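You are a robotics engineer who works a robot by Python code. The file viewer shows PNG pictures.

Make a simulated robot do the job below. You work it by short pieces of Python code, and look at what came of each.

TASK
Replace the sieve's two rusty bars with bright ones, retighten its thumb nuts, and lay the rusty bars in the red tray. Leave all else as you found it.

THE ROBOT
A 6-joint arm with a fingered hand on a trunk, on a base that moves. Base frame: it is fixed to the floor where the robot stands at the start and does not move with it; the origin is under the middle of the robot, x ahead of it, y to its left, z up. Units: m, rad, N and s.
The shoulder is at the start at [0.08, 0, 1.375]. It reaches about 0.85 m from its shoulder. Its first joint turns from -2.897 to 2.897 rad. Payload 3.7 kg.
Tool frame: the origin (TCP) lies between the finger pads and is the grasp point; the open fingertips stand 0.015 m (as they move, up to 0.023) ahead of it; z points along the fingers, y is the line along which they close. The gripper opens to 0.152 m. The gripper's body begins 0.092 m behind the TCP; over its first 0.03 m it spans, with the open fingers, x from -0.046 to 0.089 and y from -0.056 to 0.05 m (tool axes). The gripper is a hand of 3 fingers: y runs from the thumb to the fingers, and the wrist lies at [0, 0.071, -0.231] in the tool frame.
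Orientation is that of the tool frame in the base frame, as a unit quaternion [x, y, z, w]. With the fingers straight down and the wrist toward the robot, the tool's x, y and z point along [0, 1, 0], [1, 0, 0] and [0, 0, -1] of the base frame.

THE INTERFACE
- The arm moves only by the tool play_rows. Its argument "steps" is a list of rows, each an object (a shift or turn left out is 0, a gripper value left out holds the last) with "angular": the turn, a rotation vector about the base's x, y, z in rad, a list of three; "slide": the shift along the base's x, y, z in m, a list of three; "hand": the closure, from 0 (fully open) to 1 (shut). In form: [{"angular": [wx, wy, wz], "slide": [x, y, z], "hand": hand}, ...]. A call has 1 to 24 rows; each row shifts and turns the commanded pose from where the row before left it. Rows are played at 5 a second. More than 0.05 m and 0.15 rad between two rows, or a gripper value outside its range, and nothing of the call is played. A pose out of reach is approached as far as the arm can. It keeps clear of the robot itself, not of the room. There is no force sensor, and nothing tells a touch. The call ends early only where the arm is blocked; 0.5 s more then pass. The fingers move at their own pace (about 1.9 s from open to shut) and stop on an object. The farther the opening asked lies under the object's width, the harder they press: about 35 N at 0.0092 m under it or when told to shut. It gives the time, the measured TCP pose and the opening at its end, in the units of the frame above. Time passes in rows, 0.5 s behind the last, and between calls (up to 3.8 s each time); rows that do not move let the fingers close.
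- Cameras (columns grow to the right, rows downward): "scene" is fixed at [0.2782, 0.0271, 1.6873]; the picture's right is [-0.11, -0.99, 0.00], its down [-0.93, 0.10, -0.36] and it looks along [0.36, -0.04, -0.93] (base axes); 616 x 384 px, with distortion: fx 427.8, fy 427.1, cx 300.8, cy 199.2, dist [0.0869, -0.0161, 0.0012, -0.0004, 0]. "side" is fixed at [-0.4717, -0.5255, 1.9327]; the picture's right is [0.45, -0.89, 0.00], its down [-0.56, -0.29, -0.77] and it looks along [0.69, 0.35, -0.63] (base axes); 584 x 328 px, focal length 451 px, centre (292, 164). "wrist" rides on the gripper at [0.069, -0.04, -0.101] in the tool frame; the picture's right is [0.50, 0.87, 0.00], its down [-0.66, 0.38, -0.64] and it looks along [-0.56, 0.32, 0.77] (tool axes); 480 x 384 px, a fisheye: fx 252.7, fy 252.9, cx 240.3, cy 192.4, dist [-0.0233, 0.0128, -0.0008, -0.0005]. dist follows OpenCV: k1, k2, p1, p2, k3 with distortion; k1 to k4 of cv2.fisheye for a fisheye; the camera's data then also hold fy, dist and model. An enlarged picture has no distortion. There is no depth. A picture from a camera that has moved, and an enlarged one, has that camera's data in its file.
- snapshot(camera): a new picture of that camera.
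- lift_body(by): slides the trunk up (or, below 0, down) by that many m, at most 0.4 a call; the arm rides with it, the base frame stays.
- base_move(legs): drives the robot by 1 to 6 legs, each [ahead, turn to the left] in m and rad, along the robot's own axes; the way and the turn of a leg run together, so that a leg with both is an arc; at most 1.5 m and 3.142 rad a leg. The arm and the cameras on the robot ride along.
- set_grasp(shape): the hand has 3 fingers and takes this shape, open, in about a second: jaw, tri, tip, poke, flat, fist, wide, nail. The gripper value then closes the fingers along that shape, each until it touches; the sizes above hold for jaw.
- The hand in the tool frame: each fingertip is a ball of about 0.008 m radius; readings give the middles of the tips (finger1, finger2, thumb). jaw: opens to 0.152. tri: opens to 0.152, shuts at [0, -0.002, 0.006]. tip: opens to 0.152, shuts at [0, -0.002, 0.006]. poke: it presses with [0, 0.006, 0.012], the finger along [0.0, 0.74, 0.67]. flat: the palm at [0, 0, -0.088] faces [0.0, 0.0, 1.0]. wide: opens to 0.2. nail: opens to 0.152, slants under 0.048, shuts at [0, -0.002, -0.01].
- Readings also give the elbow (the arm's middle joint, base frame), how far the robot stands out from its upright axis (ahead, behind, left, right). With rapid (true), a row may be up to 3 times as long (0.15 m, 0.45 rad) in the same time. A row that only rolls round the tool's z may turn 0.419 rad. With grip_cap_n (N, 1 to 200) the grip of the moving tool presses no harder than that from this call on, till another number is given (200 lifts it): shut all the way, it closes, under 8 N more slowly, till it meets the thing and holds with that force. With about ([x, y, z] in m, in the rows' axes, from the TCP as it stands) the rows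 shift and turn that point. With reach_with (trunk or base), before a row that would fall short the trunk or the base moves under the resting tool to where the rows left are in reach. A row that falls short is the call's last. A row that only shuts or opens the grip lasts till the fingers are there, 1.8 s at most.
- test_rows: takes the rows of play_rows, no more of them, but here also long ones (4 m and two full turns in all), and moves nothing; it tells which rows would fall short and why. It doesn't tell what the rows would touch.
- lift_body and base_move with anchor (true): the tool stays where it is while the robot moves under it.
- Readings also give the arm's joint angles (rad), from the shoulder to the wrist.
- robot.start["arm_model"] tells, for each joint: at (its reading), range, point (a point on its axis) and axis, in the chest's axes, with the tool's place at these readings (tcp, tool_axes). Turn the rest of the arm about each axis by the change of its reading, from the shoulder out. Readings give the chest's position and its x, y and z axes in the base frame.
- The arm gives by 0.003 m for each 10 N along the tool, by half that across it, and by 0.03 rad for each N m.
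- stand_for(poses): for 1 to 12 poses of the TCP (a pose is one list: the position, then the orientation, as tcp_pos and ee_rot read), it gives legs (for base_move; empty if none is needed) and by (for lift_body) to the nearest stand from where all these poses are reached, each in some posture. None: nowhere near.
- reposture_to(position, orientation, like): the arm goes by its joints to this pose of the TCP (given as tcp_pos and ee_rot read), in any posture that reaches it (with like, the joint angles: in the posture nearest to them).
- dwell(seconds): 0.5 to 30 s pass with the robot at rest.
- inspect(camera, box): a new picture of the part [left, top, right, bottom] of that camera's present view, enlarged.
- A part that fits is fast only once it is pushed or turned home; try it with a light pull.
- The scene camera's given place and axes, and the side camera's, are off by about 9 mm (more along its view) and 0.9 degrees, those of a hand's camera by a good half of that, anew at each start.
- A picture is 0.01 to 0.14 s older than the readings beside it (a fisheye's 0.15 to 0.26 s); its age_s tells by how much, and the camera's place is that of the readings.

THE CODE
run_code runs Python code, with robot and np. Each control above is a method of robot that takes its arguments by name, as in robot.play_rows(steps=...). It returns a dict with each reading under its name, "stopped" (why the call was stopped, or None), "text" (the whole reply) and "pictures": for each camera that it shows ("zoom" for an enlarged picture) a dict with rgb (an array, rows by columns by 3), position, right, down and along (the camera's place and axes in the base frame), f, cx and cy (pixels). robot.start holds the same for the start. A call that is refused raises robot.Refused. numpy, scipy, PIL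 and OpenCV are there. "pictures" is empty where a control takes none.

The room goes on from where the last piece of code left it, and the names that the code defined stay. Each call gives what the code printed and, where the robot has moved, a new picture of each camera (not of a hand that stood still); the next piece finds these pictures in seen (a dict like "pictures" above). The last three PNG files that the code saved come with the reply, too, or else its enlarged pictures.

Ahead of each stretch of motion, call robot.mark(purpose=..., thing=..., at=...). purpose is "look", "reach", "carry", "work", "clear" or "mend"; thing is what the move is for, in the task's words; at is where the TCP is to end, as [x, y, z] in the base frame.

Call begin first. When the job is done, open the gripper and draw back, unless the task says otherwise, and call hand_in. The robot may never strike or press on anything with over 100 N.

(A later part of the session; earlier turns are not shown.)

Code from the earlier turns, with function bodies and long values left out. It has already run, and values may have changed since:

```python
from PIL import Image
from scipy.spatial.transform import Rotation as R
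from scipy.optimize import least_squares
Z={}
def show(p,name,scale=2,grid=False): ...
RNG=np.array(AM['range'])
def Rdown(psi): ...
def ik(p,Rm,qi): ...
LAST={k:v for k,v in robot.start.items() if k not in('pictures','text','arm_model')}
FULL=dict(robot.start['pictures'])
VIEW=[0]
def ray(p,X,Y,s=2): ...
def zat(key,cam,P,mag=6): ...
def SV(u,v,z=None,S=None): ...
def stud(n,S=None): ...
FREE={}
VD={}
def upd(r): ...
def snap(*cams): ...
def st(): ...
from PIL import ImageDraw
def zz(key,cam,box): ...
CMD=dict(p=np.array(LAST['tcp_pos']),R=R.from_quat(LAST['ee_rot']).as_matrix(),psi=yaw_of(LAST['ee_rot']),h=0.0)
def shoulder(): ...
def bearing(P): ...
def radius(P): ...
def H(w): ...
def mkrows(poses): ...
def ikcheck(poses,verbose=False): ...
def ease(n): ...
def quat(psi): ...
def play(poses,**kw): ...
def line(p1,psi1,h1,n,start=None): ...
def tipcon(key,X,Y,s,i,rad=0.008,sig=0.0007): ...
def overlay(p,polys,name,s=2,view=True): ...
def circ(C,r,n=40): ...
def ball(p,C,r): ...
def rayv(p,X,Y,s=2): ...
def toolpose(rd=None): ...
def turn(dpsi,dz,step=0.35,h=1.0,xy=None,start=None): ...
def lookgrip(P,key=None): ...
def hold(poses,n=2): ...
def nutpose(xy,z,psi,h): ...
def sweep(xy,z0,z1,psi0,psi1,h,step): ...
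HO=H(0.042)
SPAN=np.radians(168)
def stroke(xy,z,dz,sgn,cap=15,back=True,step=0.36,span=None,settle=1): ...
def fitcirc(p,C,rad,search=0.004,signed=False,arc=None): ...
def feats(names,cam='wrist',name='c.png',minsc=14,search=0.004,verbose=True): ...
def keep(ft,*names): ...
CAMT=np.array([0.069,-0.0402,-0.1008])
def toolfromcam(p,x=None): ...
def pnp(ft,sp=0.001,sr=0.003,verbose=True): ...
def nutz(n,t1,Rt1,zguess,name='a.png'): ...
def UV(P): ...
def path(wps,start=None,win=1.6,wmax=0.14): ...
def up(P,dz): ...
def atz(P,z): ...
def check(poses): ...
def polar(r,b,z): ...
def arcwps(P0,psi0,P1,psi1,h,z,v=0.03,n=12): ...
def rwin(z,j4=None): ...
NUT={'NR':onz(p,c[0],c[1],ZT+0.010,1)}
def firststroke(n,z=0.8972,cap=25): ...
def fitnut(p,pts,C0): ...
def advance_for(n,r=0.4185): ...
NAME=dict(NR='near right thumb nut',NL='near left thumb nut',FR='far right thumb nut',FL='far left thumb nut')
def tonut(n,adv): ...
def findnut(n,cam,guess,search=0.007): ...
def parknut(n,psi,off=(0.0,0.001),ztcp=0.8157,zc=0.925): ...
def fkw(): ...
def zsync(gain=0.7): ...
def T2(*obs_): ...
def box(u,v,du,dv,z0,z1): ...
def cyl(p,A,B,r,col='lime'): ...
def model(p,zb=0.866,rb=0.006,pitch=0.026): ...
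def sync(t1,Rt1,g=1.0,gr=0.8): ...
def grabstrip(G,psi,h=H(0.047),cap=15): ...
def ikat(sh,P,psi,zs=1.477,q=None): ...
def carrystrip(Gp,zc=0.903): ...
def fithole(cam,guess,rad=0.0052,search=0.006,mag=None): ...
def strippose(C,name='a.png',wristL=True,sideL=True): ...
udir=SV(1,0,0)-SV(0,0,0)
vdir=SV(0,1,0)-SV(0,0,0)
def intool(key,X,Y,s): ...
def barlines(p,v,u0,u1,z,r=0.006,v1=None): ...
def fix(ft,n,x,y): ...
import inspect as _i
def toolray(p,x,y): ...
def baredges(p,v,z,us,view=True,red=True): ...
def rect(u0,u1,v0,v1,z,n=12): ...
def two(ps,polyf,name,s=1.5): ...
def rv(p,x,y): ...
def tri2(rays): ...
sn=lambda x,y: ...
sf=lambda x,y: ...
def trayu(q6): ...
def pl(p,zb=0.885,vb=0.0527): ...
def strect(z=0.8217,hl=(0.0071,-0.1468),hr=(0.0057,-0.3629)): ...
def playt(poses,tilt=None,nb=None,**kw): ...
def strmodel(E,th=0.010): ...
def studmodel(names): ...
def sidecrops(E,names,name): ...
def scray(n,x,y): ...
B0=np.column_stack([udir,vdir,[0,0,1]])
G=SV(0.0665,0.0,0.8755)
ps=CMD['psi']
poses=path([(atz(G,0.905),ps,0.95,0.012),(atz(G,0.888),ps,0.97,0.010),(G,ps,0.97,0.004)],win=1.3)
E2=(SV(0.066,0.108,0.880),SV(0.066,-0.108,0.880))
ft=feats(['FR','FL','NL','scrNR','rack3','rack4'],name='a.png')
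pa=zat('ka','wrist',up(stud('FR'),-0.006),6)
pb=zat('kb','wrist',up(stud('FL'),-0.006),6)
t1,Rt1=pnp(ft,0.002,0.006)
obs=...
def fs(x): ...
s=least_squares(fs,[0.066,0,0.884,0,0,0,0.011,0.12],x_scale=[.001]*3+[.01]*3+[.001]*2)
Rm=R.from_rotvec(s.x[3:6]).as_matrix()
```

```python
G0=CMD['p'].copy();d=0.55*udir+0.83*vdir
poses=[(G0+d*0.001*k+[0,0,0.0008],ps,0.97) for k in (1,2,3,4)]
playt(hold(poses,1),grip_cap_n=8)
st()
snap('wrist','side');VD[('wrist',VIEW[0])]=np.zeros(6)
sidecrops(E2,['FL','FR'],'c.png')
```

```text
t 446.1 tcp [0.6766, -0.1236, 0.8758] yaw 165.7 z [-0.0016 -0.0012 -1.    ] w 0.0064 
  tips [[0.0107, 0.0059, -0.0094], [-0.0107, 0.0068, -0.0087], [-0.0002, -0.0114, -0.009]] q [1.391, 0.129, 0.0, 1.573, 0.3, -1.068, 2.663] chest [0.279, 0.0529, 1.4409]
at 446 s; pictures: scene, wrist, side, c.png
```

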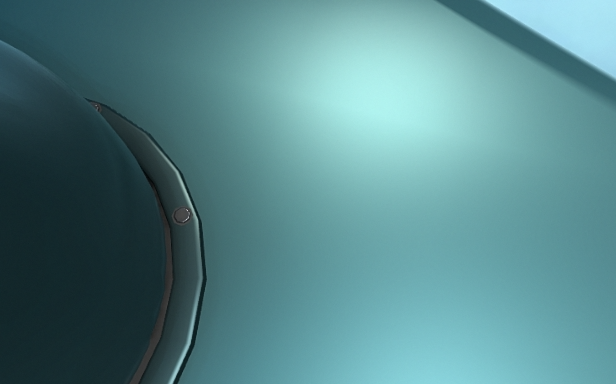

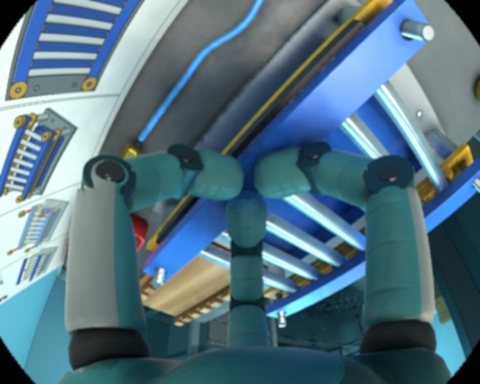

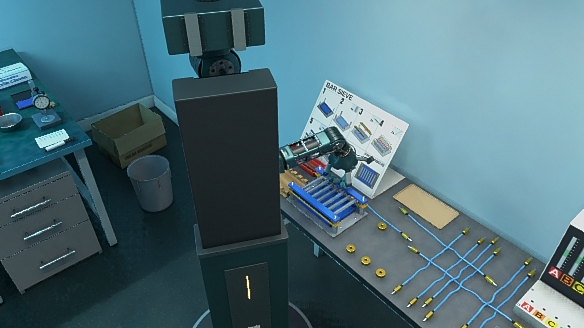

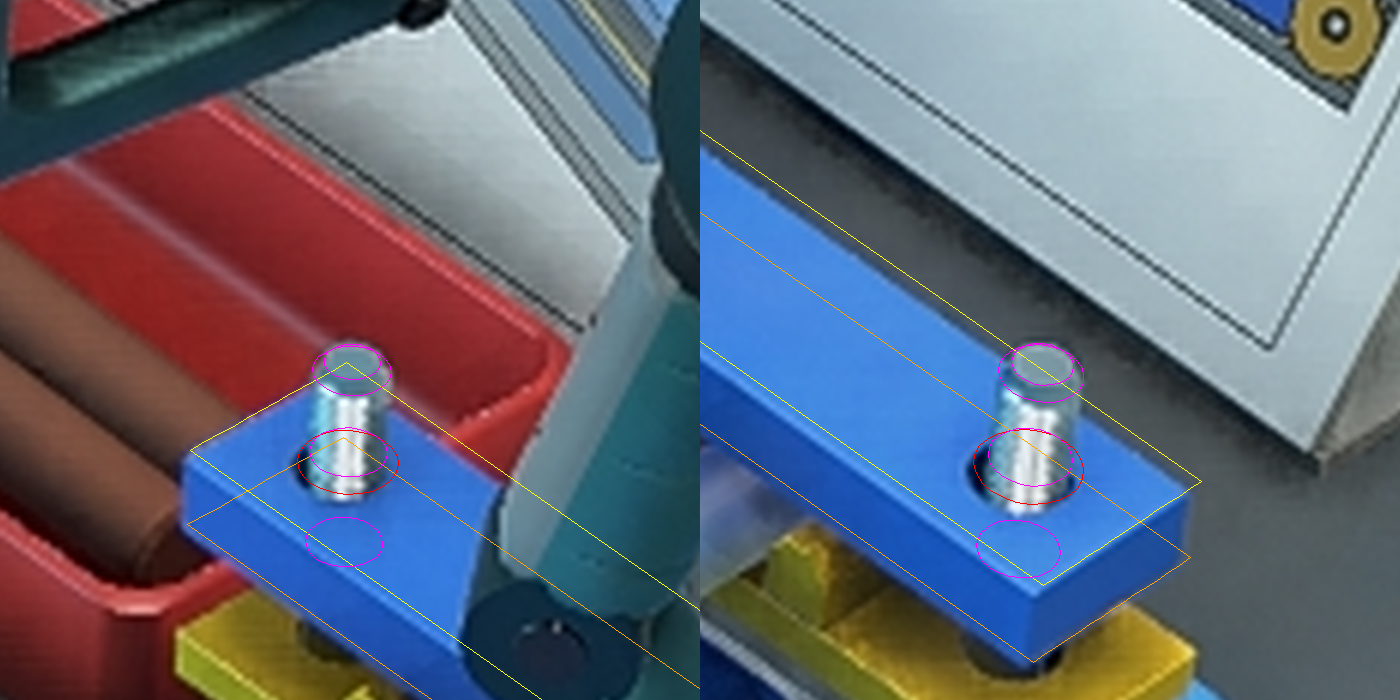

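```python
print(RNG)
def strokeik(xy,z,dzc=0.0,sh=None):
    c=np.array(LAST['chest position'])+[0,0,dzc];sh=shoulder()[:2] if sh is None else sh
    r=np.hypot(*(np.array(xy[:2])-sh));Q=[];q=np.array([0,0.4,0,1.2,-0.2,-1.0,-2.8]);em=0
    for rel in np.radians(np.linspace(168,-168,57)):
        q[3]=max(q[3],0.45);q,e=ik(np.array([0.08+r,0,z-c[2]]),Rdown(rel),q);Q.append(q.copy());em=max(em,e)
    Q=np.array(Q);return f'r={r:.4f} j4min={Q[:,3].min():.2f} j6min={Q[:,5].min():.2f} j7={Q[:,6].min():.2f}..{Q[:,6].max():.2f} e={em:.4f}'
for dzc in (0,-0.005):
    for z in (0.896,0.8995,0.905): print(dzc,z,strokeik(stud('FR'),z,dzc))
for n in NUT:
    key,c,im=findnut(n,'side',atz(NUT[n],0.8153));o,d=ray(Z[key],c[0],c[1],1);print(n,NUT[n],o+d*(0.8153-o[2])/d[2])
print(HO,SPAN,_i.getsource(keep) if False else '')
```

```text
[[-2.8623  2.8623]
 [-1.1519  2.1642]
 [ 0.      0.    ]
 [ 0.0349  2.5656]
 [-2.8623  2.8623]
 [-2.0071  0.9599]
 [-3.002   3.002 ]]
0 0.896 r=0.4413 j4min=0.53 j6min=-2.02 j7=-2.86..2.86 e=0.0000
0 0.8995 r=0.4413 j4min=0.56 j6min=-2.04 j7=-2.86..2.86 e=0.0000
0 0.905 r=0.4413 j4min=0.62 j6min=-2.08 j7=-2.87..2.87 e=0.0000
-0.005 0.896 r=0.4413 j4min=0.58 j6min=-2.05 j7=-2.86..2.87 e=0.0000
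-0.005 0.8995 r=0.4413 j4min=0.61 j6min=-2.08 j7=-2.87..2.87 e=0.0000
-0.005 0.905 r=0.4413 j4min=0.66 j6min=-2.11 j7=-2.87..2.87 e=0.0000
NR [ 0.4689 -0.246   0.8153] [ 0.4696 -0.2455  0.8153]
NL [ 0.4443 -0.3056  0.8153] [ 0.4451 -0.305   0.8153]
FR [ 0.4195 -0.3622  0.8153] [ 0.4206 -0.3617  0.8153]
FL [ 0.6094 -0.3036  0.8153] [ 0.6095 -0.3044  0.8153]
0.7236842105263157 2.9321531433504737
at 446 s; pictures: 880_zoom.png, 881_zoom.png, 882_zoom.png
```

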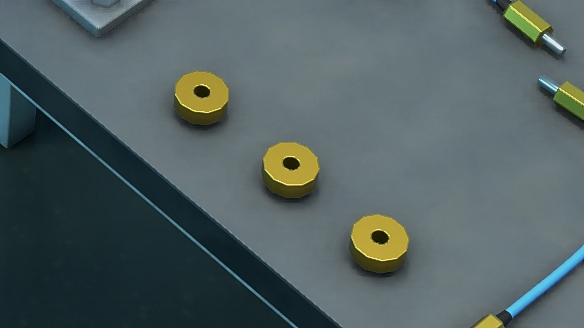

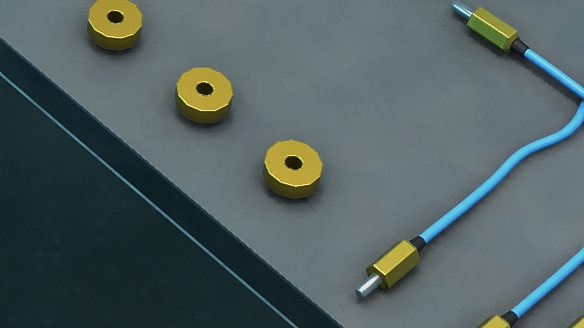

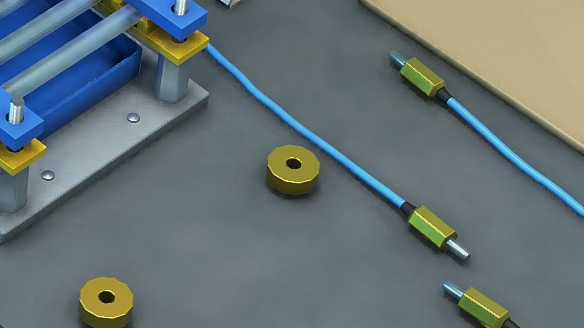

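```python
sh=shoulder()[:2]
for z in (0.896,0.8995):
    print('old',z,strokeik(np.r_[sh+[0.4185,0],0],z,0.035))
for dzc in (0.004,0.008,0.012):
    for z in (0.896,0.8995): print(dzc,z,strokeik(stud('FR'),z,dzc))
hd=np.radians(41.4)
for s_ in (0.03,0.035,0.04,0.05,0.06,0.07): print('FL',s_,strokeik(stud('FL'),0.8985,0.008,sh-s_*np.array([np.cos(hd),np.sin(hd)])))
```

```text
old 0.896 r=0.4185 j4min=0.52 j6min=-1.94 j7=-2.83..2.84 e=0.0000
old 0.8995 r=0.4185 j4min=0.56 j6min=-1.97 j7=-2.84..2.84 e=0.0000
0.004 0.896 r=0.4413 j4min=0.47 j6min=-1.99 j7=-2.86..2.86 e=0.0000
0.004 0.8995 r=0.4413 j4min=0.52 j6min=-2.01 j7=-2.86..2.86 e=0.0000
0.008 0.896 r=0.4413 j4min=0.40 j6min=-1.96 j7=-2.85..2.86 e=0.0000
0.008 0.8995 r=0.4413 j4min=0.46 j6min=-1.99 j7=-2.86..2.86 e=0.0000
0.012 0.896 r=0.4413 j4min=0.24 j6min=-1.93 j7=-2.85..2.85 e=0.0001
0.012 0.8995 r=0.4413 j4min=0.39 j6min=-1.96 j7=-2.85..2.86 e=0.0000
FL 0.03 r=0.4157 j4min=0.81 j6min=-2.15 j7=-2.86..2.86 e=0.0000
FL 0.035 r=0.4185 j4min=0.79 j6min=-2.14 j7=-2.86..2.86 e=0.0000
FL 0.04 r=0.4213 j4min=0.76 j6min=-2.12 j7=-2.86..2.86 e=0.0000
FL 0.05 r=0.4271 j4min=0.69 j6min=-2.09 j7=-2.86..2.86 e=0.0000
FL 0.06 r=0.4330 j4min=0.61 j6min=-2.05 j7=-2.86..2.86 e=0.0000
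FL 0.07 r=0.4391 j4min=0.50 j6min=-2.00 j7=-2.86..2.86 e=0.0000
at 446 s; pictures: none, as the robot has not moved
```

```python
print(LAST['trunk travel left (down, up)'])
for n,P in dict(NR=(0.4693,-0.2457),NL=(0.4447,-0.3053),FR=(0.4201,-0.3619),FL=(0.6095,-0.3042)).items(): NUT[n]=np.r_[P,0.8153]
PSN=dict(NR=np.radians(98),NL=np.radians(82),FR=np.radians(70),FL=np.radians(97))
def rotz(a): return R.from_rotvec([0,0,a]).as_matrix()
ax=np.r_[LAST['chest position'][:2],0];hd=np.arctan2(LAST['chest axes'][0][1],LAST['chest axes'][0][0])
for a in np.radians([-15,-16,-17,-18]):
    s_=ax[:2]+0.08*np.array([np.cos(hd+a),np.sin(hd+a)]);print(np.degrees(a),np.hypot(*(stud('FR')[:2]-s_)))
TURN=np.radians(-16.8)
robot.mark(purpose='clear',thing='far blue strip',at=[float(x) for x in up(CMD['p'],0.035)])
by=min(0.035,LAST['trunk travel left (down, up)'][1])
upd(robot.lift_body(by=by));CMD['p']=up(CMD['p'],by)
st()
robot.mark(purpose='reach',thing='far right thumb nut',at=[float(x) for x in atz(NUT['FR'],0.8163)])
upd(robot.set_grasp(shape='jaw'));CMD['h']=0.0
A1=ax+rotz(-TURN)@(atz(NUT['FR'],0.865)-ax);psA=PSN['FR']-TURN
W=arcwps(CMD['p'],CMD['psi'],atz(A1,0.922),psA,HO,0.922,n=14)
W[-2]=(atz(W[-2][0],0.915),)+W[-2][1:];W[-1]=(atz(A1,0.895),psA,HO,0.03)
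sw=path([(up(CMD['p'],0.011),CMD['psi']+0.1,0.15,0.012)]+W+[(A1,psA,HO,0.02)],win=2.0,wmax=0.24)
print(len(sw),[np.round(UV(P),3).tolist() for P,_,_ in sw]);print([round(h,2) for _,_,h in sw])
print('bad',ikcheck(sw))
```

```text
[-0.801, 0.039]
-14.999999999999998 0.42060656265537577
-16.0 0.4192683095682389
-17.0 0.41793762360402925
-18.0 0.4166149845461748
t 447.1 tcp [0.6777, -0.121, 0.9088] yaw 165.7 z [-0.0028  0.0004 -1.    ] w 0.0042 
  tips [[0.0094, 0.0041, -0.0108], [-0.0088, 0.0046, -0.0096], [0.0007, -0.0108, -0.0095]] q [1.389, 0.127, 0.0, 1.567, 0.302, -1.061, 2.663] chest [0.2791, 0.0536, 1.4759]
25 [[0.069, 0.003, 0.914], [0.069, -0.001, 0.919], [0.068, -0.012, 0.922], [0.068, -0.024, 0.922], [0.067, -0.035, 0.922], [0.068, -0.046, 0.922], [0.07, -0.058, 0.922], [0.072, -0.071, 0.922], [0.072, -0.083, 0.922], [0.069, -0.094, 0.922], [0.065, -0.105, 0.922], [0.06, -0.115, 0.922], [0.055, -0.125, 0.922], [0.049, -0.135, 0.922], [0.044, -0.145, 0.922], [0.038, -0.155, 0.922], [0.033, -0.165, 0.922], [0.028, -0.176, 0.922], [0.024, -0.187, 0.922], [0.019, -0.197, 0.919], [0.013, -0.208, 0.912], [0.008, -0.217, 0.901], [0.005, -0.222, 0.884], [0.004, -0.223, 0.87], [0.004, -0.223, 0.865]]
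[0.04, 0.27, 0.58, 0.72, 0.72, 0.72, 0.72, 0.72, 0.72, 0.72, 0.72, 0.72, 0.72, 0.72, 0.72, 0.72, 0.72, 0.72, 0.72, 0.72, 0.72, 0.72, 0.72, 0.72, 0.72]
bad 0
at 448 s; pictures: scene, wrist, side
```

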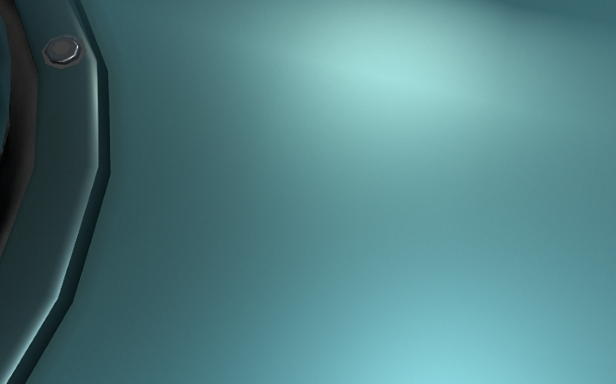

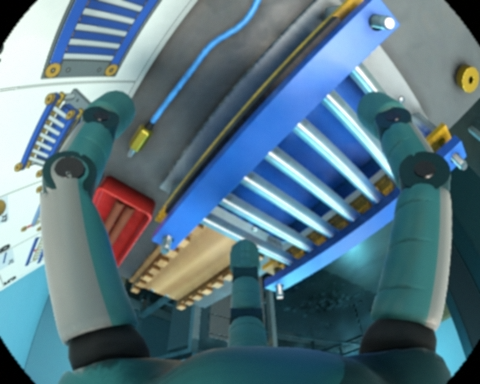

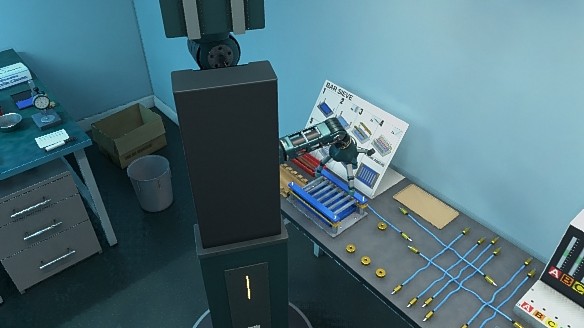

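```python
play(sw,rapid=True,grip_cap_n=10)
def based(legs,anchor=False):
    b0=np.array(LAST['robot x, y, heading'],float);c0=np.array(LAST['chest position'])
    r=upd(robot.base_move(legs=legs,anchor=anchor) if anchor else robot.base_move(legs=legs))
    b1=np.array(LAST['robot x, y, heading'],float);print('base',b0,'->',b1)
    if not anchor:
        a=b1[2]-b0[2];CMD['p']=np.r_[b1[:2],0]+rotz(a)@(CMD['p']-np.r_[b0[:2],0]);CMD['psi']+=a;CMD['R']=rotz(a)@CMD['R']
    return r
based([[0.0,float(TURN)]])
st();print(CMD['p'],np.degrees(CMD['psi']),'r FR',radius(stud('FR')))
snap('wrist','side')
show(FULL['wrist'],'a.png',2)
ft=feats(['NR','FR','scrFR','scrNR'])
```

```text
base [0.2812 0.0541 0.721 ] -> [0.2802 0.0522 0.43  ]
t 455.6 tcp [0.4136, -0.3626, 0.8615] yaw 69.9 z [-0.0003 -0.002  -1.    ] w 0.0413 
  tips [[0.0254, 0.0155, 0.0065], [-0.0255, 0.0155, 0.006], [0.0004, -0.0284, 0.006]] q [1.778, 0.312, 0.0, 1.124, -0.469, -0.876, -2.37] chest [0.279, 0.0538, 1.4758]
[ 0.4198 -0.3628  0.865 ] 70.12692816169304 r FR 0.41864227091648093
at 456 s; pictures: scene, wrist, side, a.png, c.png
```

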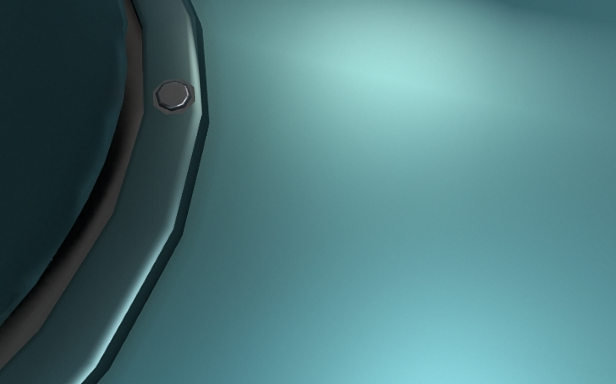

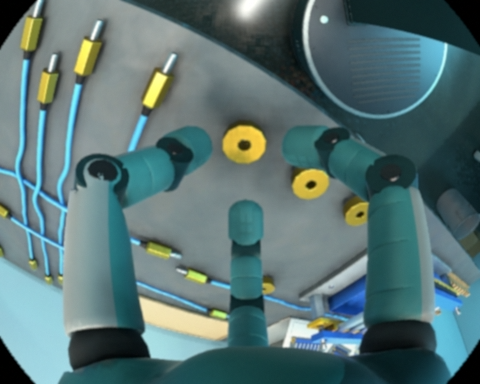

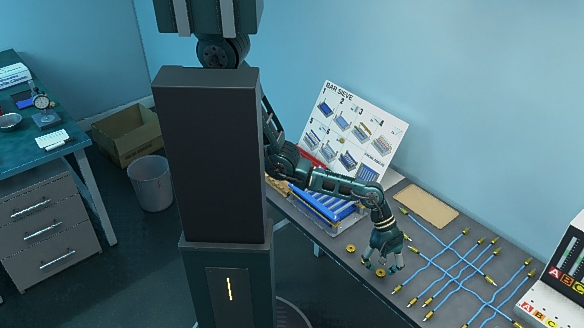

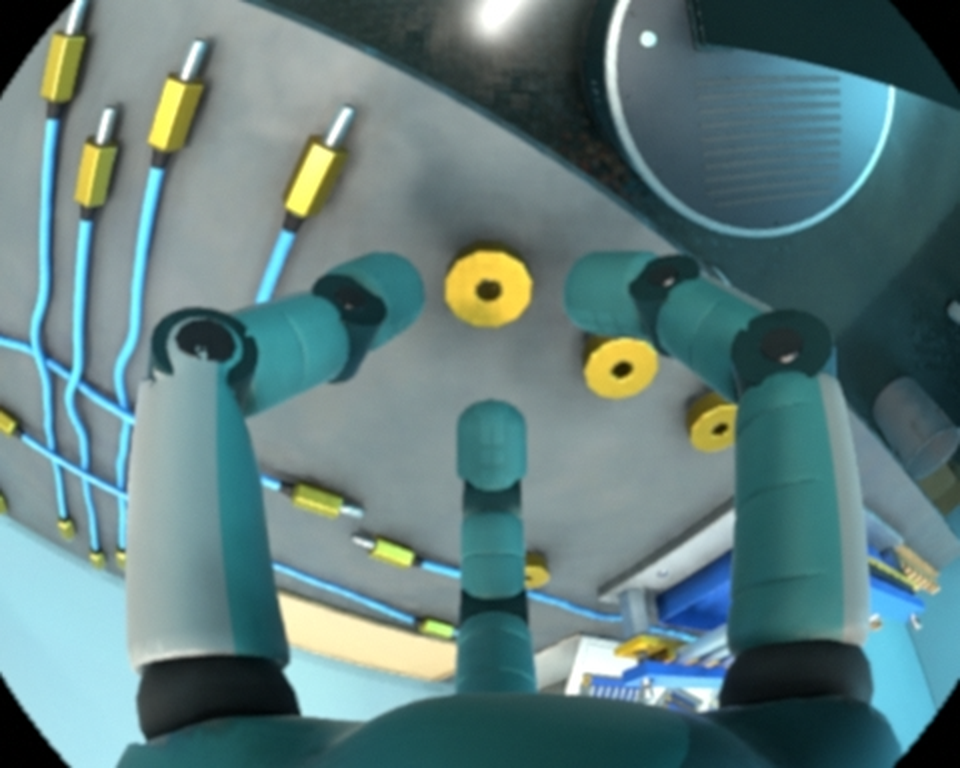

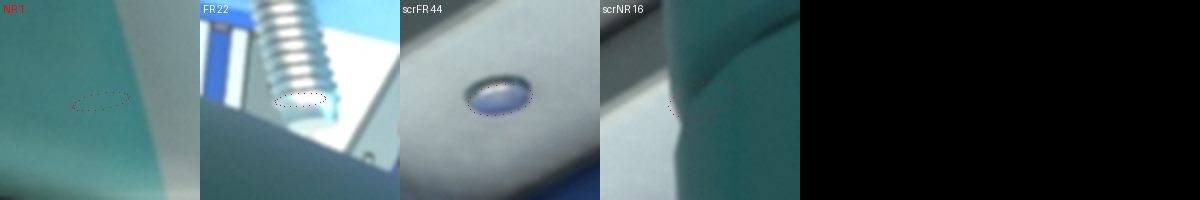

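```python
ims=[];fn={}
for n in ('FR','NL','NR'):
    key,c,im=findnut(n,'wrist',NUT[n]);fn['nut'+n]=(key,c,50);ims.append(im)
Image.fromarray(np.hstack(ims)).save('a.png')
```

```text
at 456 s; pictures: a.png
```

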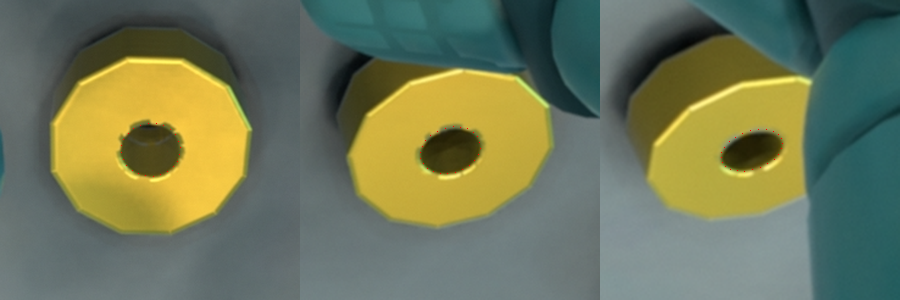

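```python
for n in NUT: FREE['nut'+n]=NUT[n].copy()
fn['scrFR']=ft['scrFR']
t1,Rt1=pnp(fn,0.002,0.004)
print('nut in tool',(NUT['FR']-t1)@Rt1*1000)
```

```text
pnp tcp [ 0.4139 -0.362   0.861 ] cam-only [ 0.415  -0.3605  0.8611] cmd [ 0.4198 -0.3628  0.865 ] z [-0.0031 -0.0003 -1.    ] yaw 69.66 ['nutFR', 'nutNL', 'nutNR', 'scrFR']
nut in tool [-5.906   2.3186 45.6702]
at 456 s; pictures: none, as the robot has not moved
```

```python
sync(t1,Rt1,1.0,0.6)
def picknut(n,zg=0.8165):
    ps=PSN[n];G=nutpose(NUT[n],zg,ps,HO)[0]
    poses=path([(atz(G,0.838),ps,HO,0.012),(G,ps,HO,0.008)],win=1.3)
    poses+=[(G,ps,HO),(G,ps,1.0),(G,ps,1.0)]
    check(poses);play(poses,grip_cap_n=10);st();return G
G=picknut('FR')
snap('wrist');pb=zz('kb','wrist',[190,130,310,250]);show(pb,'a.png',1.5)
```

```text
sync rot mrad [-0.3046  3.1194 -8.1385]
t 458.4 tcp [0.4195, -0.3636, 0.8157] yaw 69.9 z [-0.0003 -0.002  -1.    ] w 0.0239 
  tips [[0.0181, 0.0114, 0.0063], [-0.0175, 0.0103, 0.0062], [0.0001, -0.0202, 0.006]] q [1.765, 0.396, 0.0, 0.801, -0.604, -0.679, -2.178] chest [0.2787, 0.0535, 1.4758]
at 458 s; pictures: scene, wrist, side, a.png
```

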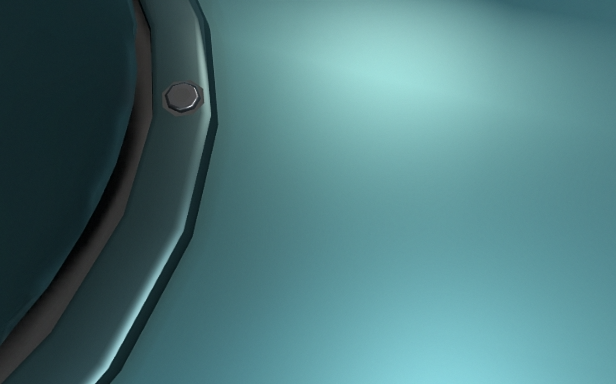

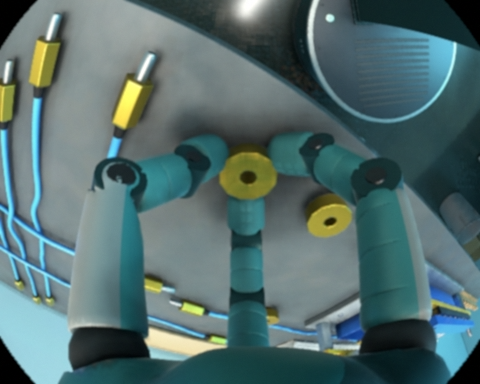

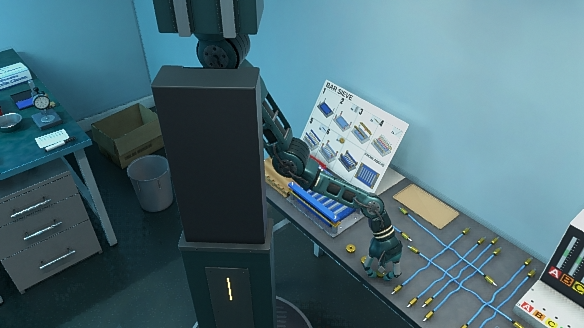

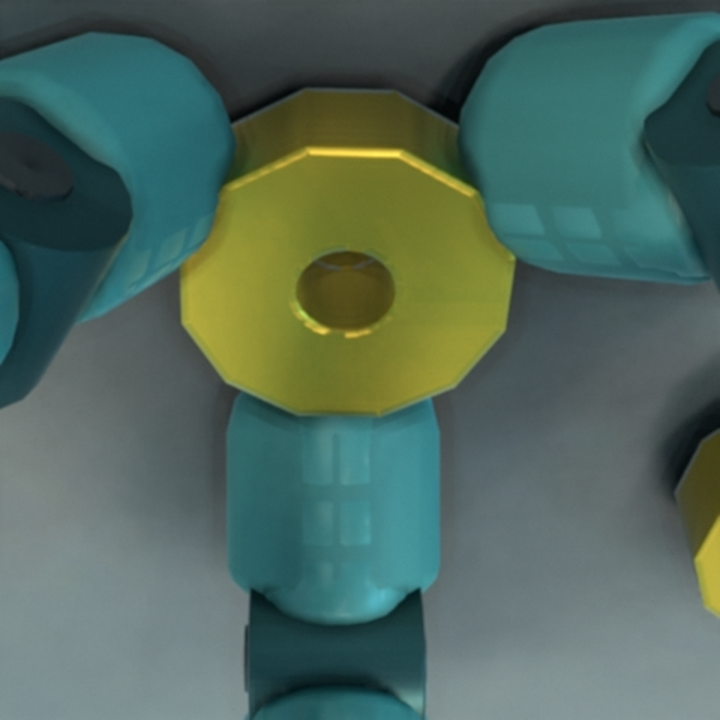

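```python
def nutintool(zt=0.0005,name='a.png'):
    """the gripped nut's hole rim in the tool frame, its top taken at tool z=zt"""
    t0,Rt0=toolfromcam(FULL['wrist']);p=zz(f'wg{VIEW[0]}','wrist',[195,135,305,223])
    c,sc,E,k=fitcirc(p,t0+Rt0@np.array([0,0.0005,zt]),0.0043,0.003);o,d=ray(p,c[0],c[1],1)
    o=(o-t0)@Rt0;d=d@Rt0;X=o+d*(zt-o[2])/d[2]
    if name:
        im=Image.fromarray(np.asarray(p['rgb']).astype(np.uint8)).resize((720,720),Image.LANCZOS);dr=ImageDraw.Draw(im)
        for q in E: dr.ellipse([q[0]*1.5-1,q[1]*1.5-1,q[0]*1.5+1,q[1]*1.5+1],fill='red')
        im.save(name)
    print('nut in tool mm',X*1000,'score',round(sc));return X
X0=nutintool(0.0007,None)
def carrynut(n,via):
    S=stud(n);psE=bearing(S)+SPAN;E=nutpose(S,0.9125,psE,1.0)[0];P0=CMD['p'].copy();ps0=CMD['psi']
    robot.mark(purpose='carry',thing=NAME[n] if n in NAME else 'thumb nut',at=[float(x) for x in atz(E,0.899)])
    W=[(up(P0,0.012),ps0,1.0,0.007)] if P0[2]<0.83 else []
    W+=[(P,ps0+(psE-ps0)*f,1.0,v) for P,f,v in via]+[(atz(E,0.920),psE,1.0,0.022),(E,psE,1.0,0.006)]
    poses=path(W,win=1.8);print(len(poses));check(poses);play(hold(poses,2),grip_cap_n=10);st()
print(NAME)
carrynut('FR',[(SV(-0.06,-0.295,0.865),0.1,0.02),(SV(0.02,-0.175,0.921),0.7,0.028)])
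snap('wrist','side')
show(FULL['wrist'],'b.png',2)
X1=nutintool(0.0007)
ft=feats(['NL','NR','FL','scrFL','scrFR','scrNL','scrNR'])
```

```text
nut in tool mm [0.1831 0.017  0.7   ] score 39
{'NR': 'near right thumb nut', 'NL': 'near left thumb nut', 'FR': 'far right thumb nut', 'FL': 'far left thumb nut'}
17
t 462.7 tcp [0.6343, -0.2226, 0.9131] yaw 120.4 z [ 0.0049 -0.0028 -1.    ] w 0.0239 
  tips [[0.0176, 0.0101, 0.0068], [-0.0175, 0.0103, 0.0062], [0.0001, -0.0202, 0.006]] q [1.218, 0.148, 0.0, 1.555, -0.187, -1.023, -2.848] chest [0.2788, 0.0536, 1.4758]
nut in tool mm [ 0.2724 -0.2205  0.7   ] score 30
at 463 s; pictures: scene, wrist, side, b.png, a.png, c.png
```

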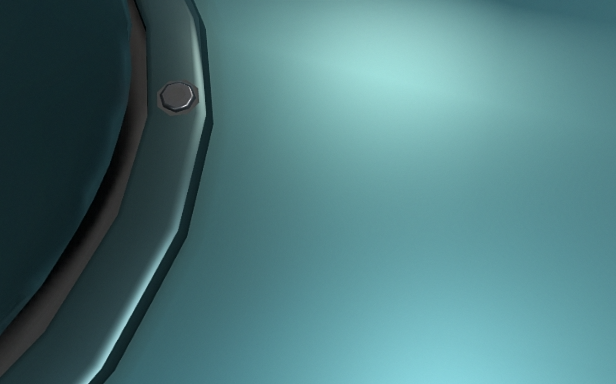

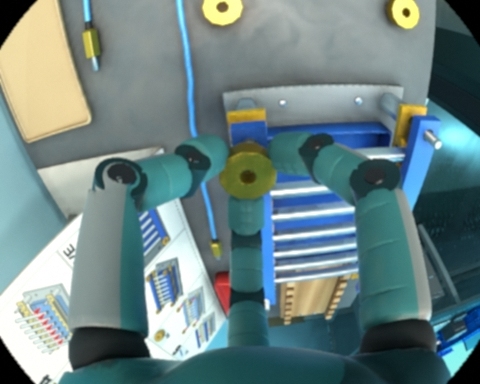

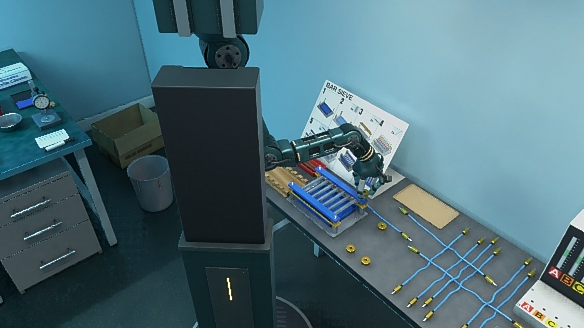

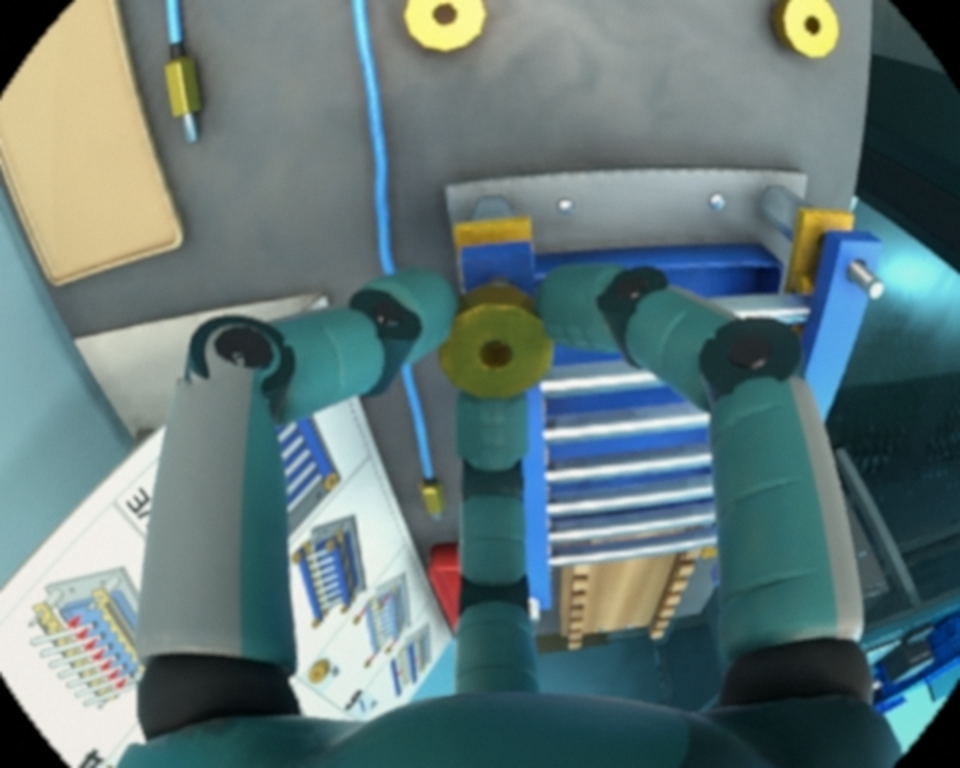

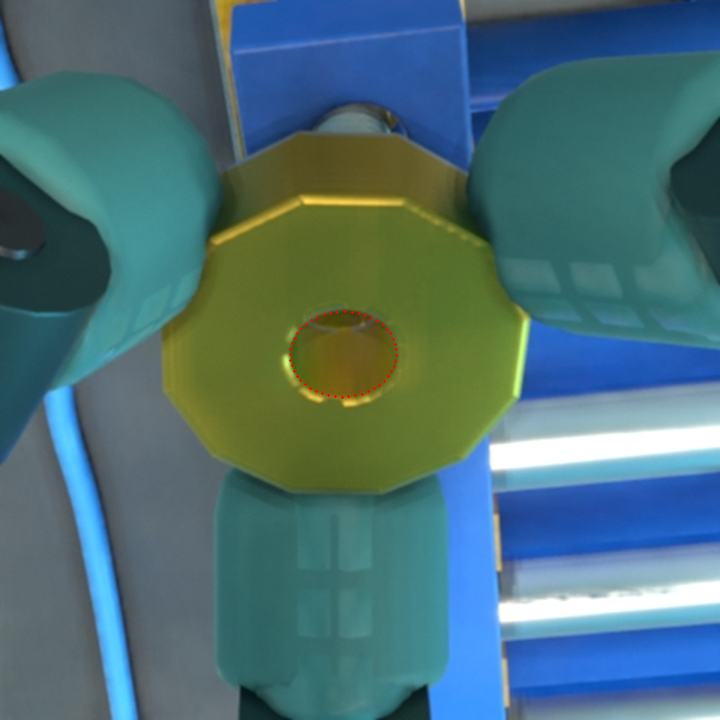

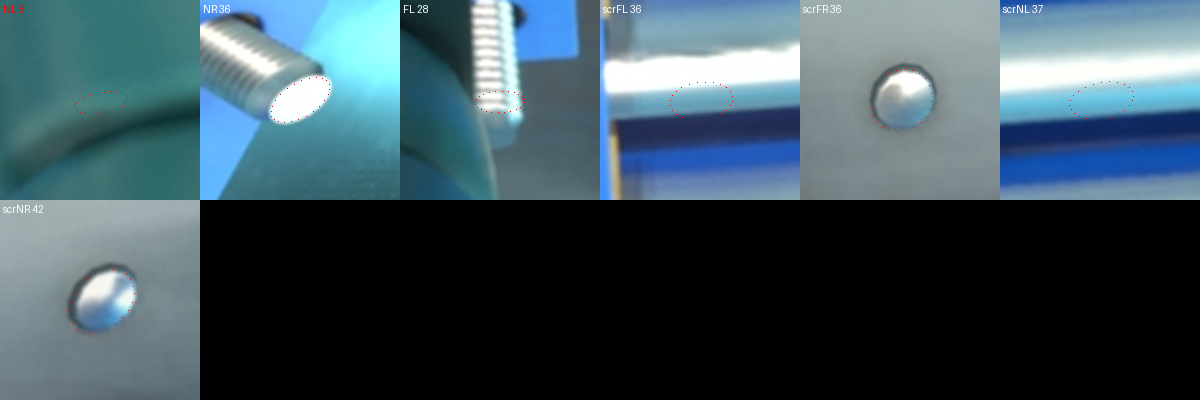

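```python
fix(ft,'FL',95,138)
ft={k:ft[k] for k in ('NR','FL','scrFR','scrNR')}
for n in ('NR','FL'):
    key,c,im=findnut(n,'wrist',NUT[n]);ft['nut'+n]=(key,c,50)
t1,Rt1=pnp(ft,0.002,0.004)
def nutover(n,t1,Rt1,X,name='b.png'):
    C=t1+Rt1@X;S=stud(n);print('nut top - stud top mm',(C-S)*1000,'uv',(C-S)@udir*1000,(C-S)@vdir*1000)
    tt=np.linspace(0,2*np.pi,37);ring=lambda C,r:[C+r*(np.cos(a)*udir+np.sin(a)*vdir) for a in tt]
    polys=[(ring(C,0.0043),'red'),(ring(C,0.0145),'cyan'),(ring(up(C,-0.013),0.0145),'cyan')]+studmodel([n])
    p=zat('sc'+n,'side',up(S,0.004),6);overlay(p,polys,'t.png',6);im=Image.open('t.png');w,h=im.size
    A=np.asarray(im.crop((w//2-360,h//2-360,w//2+360,h//2+360)))
    p=zz(f'wg{VIEW[0]}','wrist',[195,120,305,208]);overlay(p,polys,'t.png',1.5);B=np.asarray(Image.open('t.png'))
    Image.fromarray(np.hstack([A,B])).save(name);return C
C=nutover('FR',t1,Rt1,X1)
```

```text
pnp tcp [ 0.6365 -0.2215  0.9125] cam-only [ 0.6354 -0.2216  0.9139] cmd [ 0.6353 -0.2217  0.9125] z [ 0.0046  0.0015 -1.    ] yaw 120.38 ['NR', 'FL', 'scrFR', 'scrNR', 'nutNR', 'nutFL']
nut top - stud top mm [ 1.4233 -0.5688 18.5241] uv 1.5325896630447808 0.020873593906786628
at 463 s; pictures: t.png, b.png
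```

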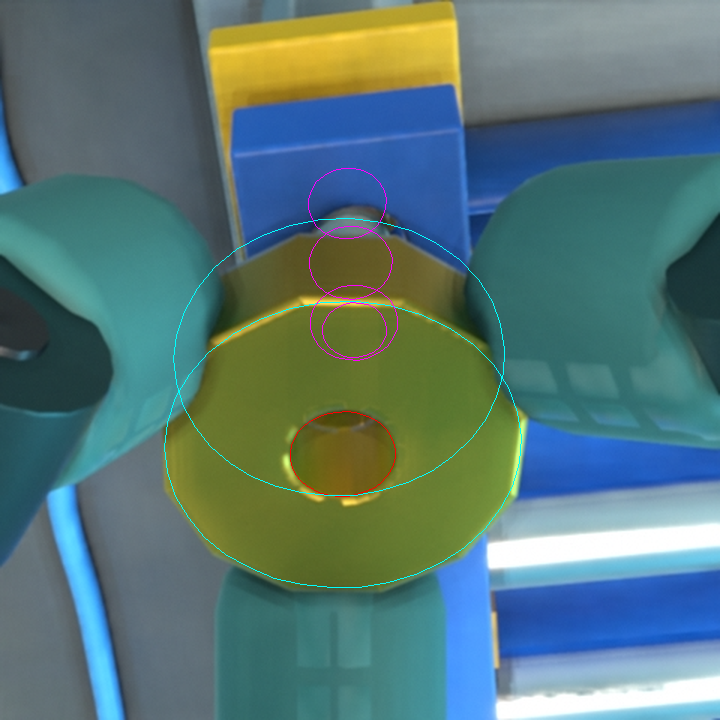

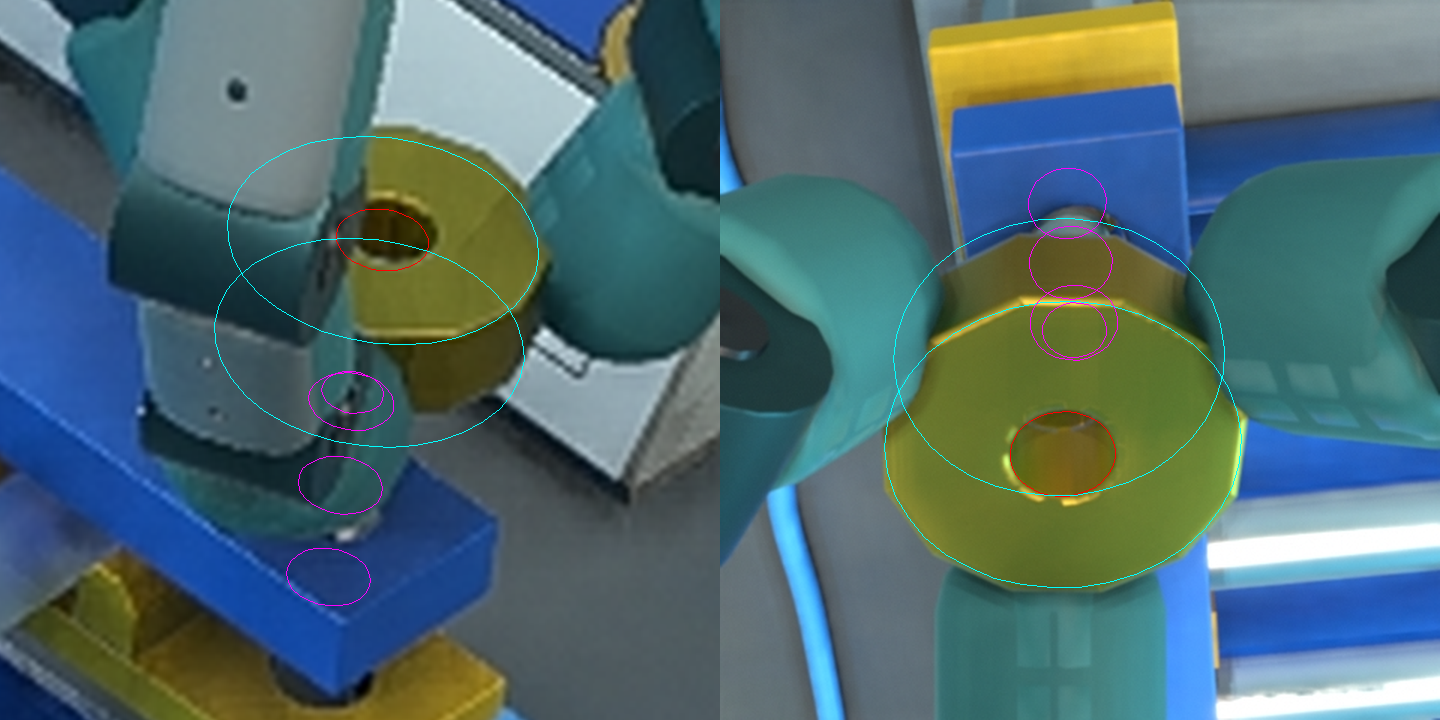

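```python
def nuttri(n,X,sx,sy):
    p=Z['sc'+n];h,w=p['rgb'].shape[:2];r1=rv(p,(w*6//2-360+sx)/6,(h*6//2-360+sy)/6)
    o=t1+Rt1@CAMT;d=t1+Rt1@X-o;r2=(o,d/np.linalg.norm(d))
    U,e=tri2([r1,r2]);C=SV(*U);print('nut-stud uv mm',(U-UV(stud(n)))*1000,'gap',e,'in tool',(C-t1)@Rt1*1000);return C
C=nuttri('FR',X1,391,230)
```

```text
nut-stud uv mm [ 1.3949 -1.0834 20.3274] gap 0.49 in tool [ 1.228  -0.7778 -1.1073]
at 463 s; pictures: none, as the robot has not moved
```

```python
CMD['p']=CMD['p']+0.0014*udir-0.0006*vdir
def seatnut(n,z=0.8977):
    S=stud(n);ps=CMD['psi'];G=nutpose(S,z,ps,1.0)[0]
    poses=path([(atz(G,0.9095),ps,1.0,0.003),(G,ps,1.0,0.004)],win=1.2)
    play(hold(poses,1),grip_cap_n=10);st()
seatnut('FR')
snap('wrist','side')
ft=feats(['NR','scrFR','scrNR'])
for n in ('NR',):
    key,c,im=findnut(n,'wrist',NUT[n]);ft['nut'+n]=(key,c,50)
t1,Rt1=pnp(ft,0.002,0.004)
X=nutz('FR',t1,Rt1,0.0055)
```

```text
t 464.6 tcp [0.6328, -0.2209, 0.8984] yaw 120.4 z [ 0.0049 -0.0028 -1.    ] w 0.0239 
  tips [[0.0176, 0.0101, 0.0068], [-0.0175, 0.0103, 0.0062], [0.0001, -0.0202, 0.006]] q [1.215, 0.143, 0.0, 1.508, -0.195, -0.97, -2.834] chest [0.2795, 0.0521, 1.4764]
pnp tcp [ 0.6351 -0.2199  0.8983] cam-only [ 0.6344 -0.2196  0.8989] cmd [ 0.6353 -0.2217  0.8977] z [ 0.008  -0.0022 -1.    ] yaw 120.37 ['NR', 'scrFR', 'scrNR', 'nutNR']
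nut top - stud top mm [-0.3001  0.1536  5.513 ] score 34 nut in tool [ 0.9896 -0.8829 -0.485 ]
at 465 s; pictures: scene, wrist, side, c.png, a.png
```

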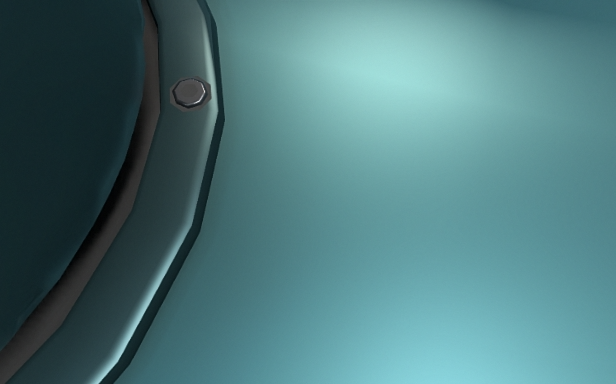

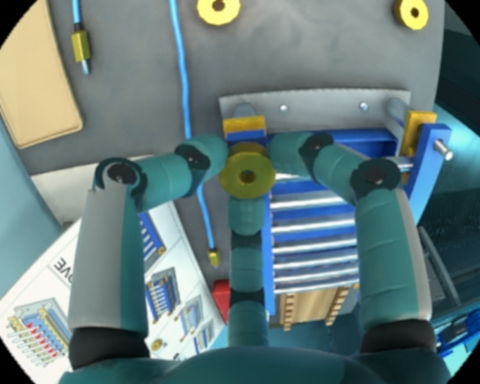

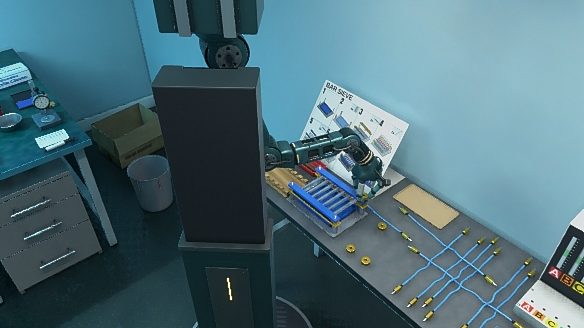

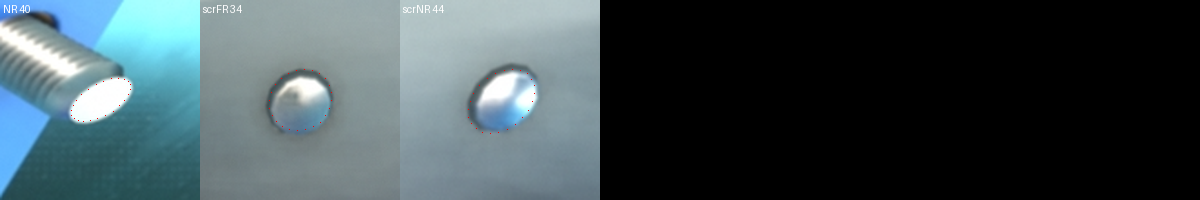

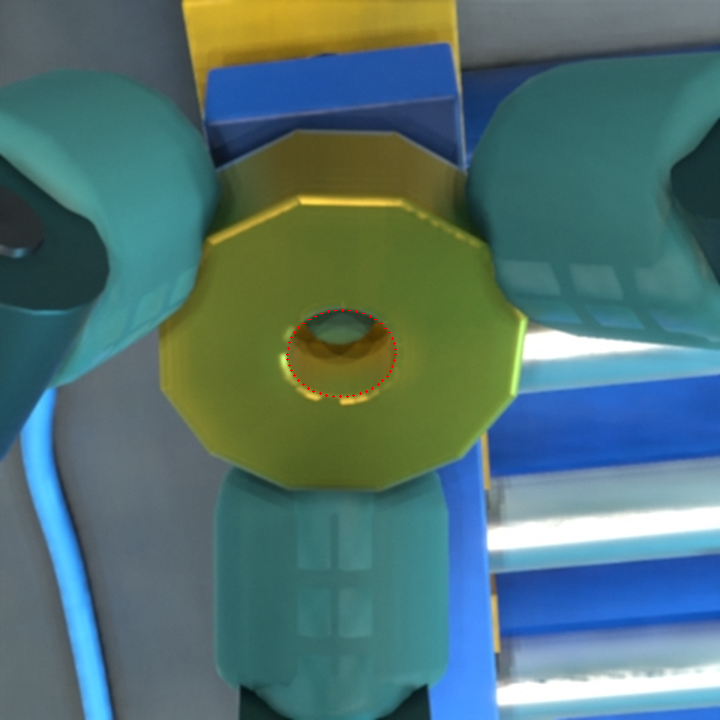

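```python
robot.mark(purpose='work',thing=NAME['FR'],at=[float(x) for x in atz(stud('FR'),0.896)])
S=stud('FR')
stroke(S[:2],0.8975,-0.0013,-1,cap=10,back=False,step=0.36,settle=1)
st()
def nutcheck(n,names,zg,nuts=(),bad=()):
    global t1,Rt1,ft
    snap('wrist');ft=feats(names)
    for k in bad: ft.pop(k,None)
    for m in nuts:
        key,c,im=findnut(m,'wrist',NUT[m]);ft['nut'+m]=(key,c,50)
    t1,Rt1=pnp(ft,0.002,0.004)
    return nutz(n,t1,Rt1,zg)
X=nutcheck('FR',['NR','NL','scrFR','scrNR'],0.0045)
```

```text
t 468.9 tcp [0.6352, -0.2211, 0.8971] yaw 144.9 z [ 0.0026  0.0036 -1.    ] w 0.0246 
  tips [[0.0179, 0.0102, 0.0062], [-0.0175, 0.0103, 0.0062], [0.0004, -0.0184, 0.0045]] q [1.306, 0.152, 0.0, 1.491, 0.213, -0.972, 2.82] chest [0.2808, 0.055, 1.4765]
pnp tcp [ 0.637  -0.2207  0.8977] cam-only [ 0.6346 -0.2211  0.8975] cmd [ 0.6354 -0.2216  0.8962] z [ 0.0052  0.006  -1.    ] yaw 144.93 ['NL', 'scrFR', 'scrNR']
nut top - stud top mm [ 0.8291 -0.0189  5.24  ] score 39 nut in tool [ 1.1663  0.5913 -0.8069]
at 469 s; pictures: scene, wrist, side, c.png, a.png
```

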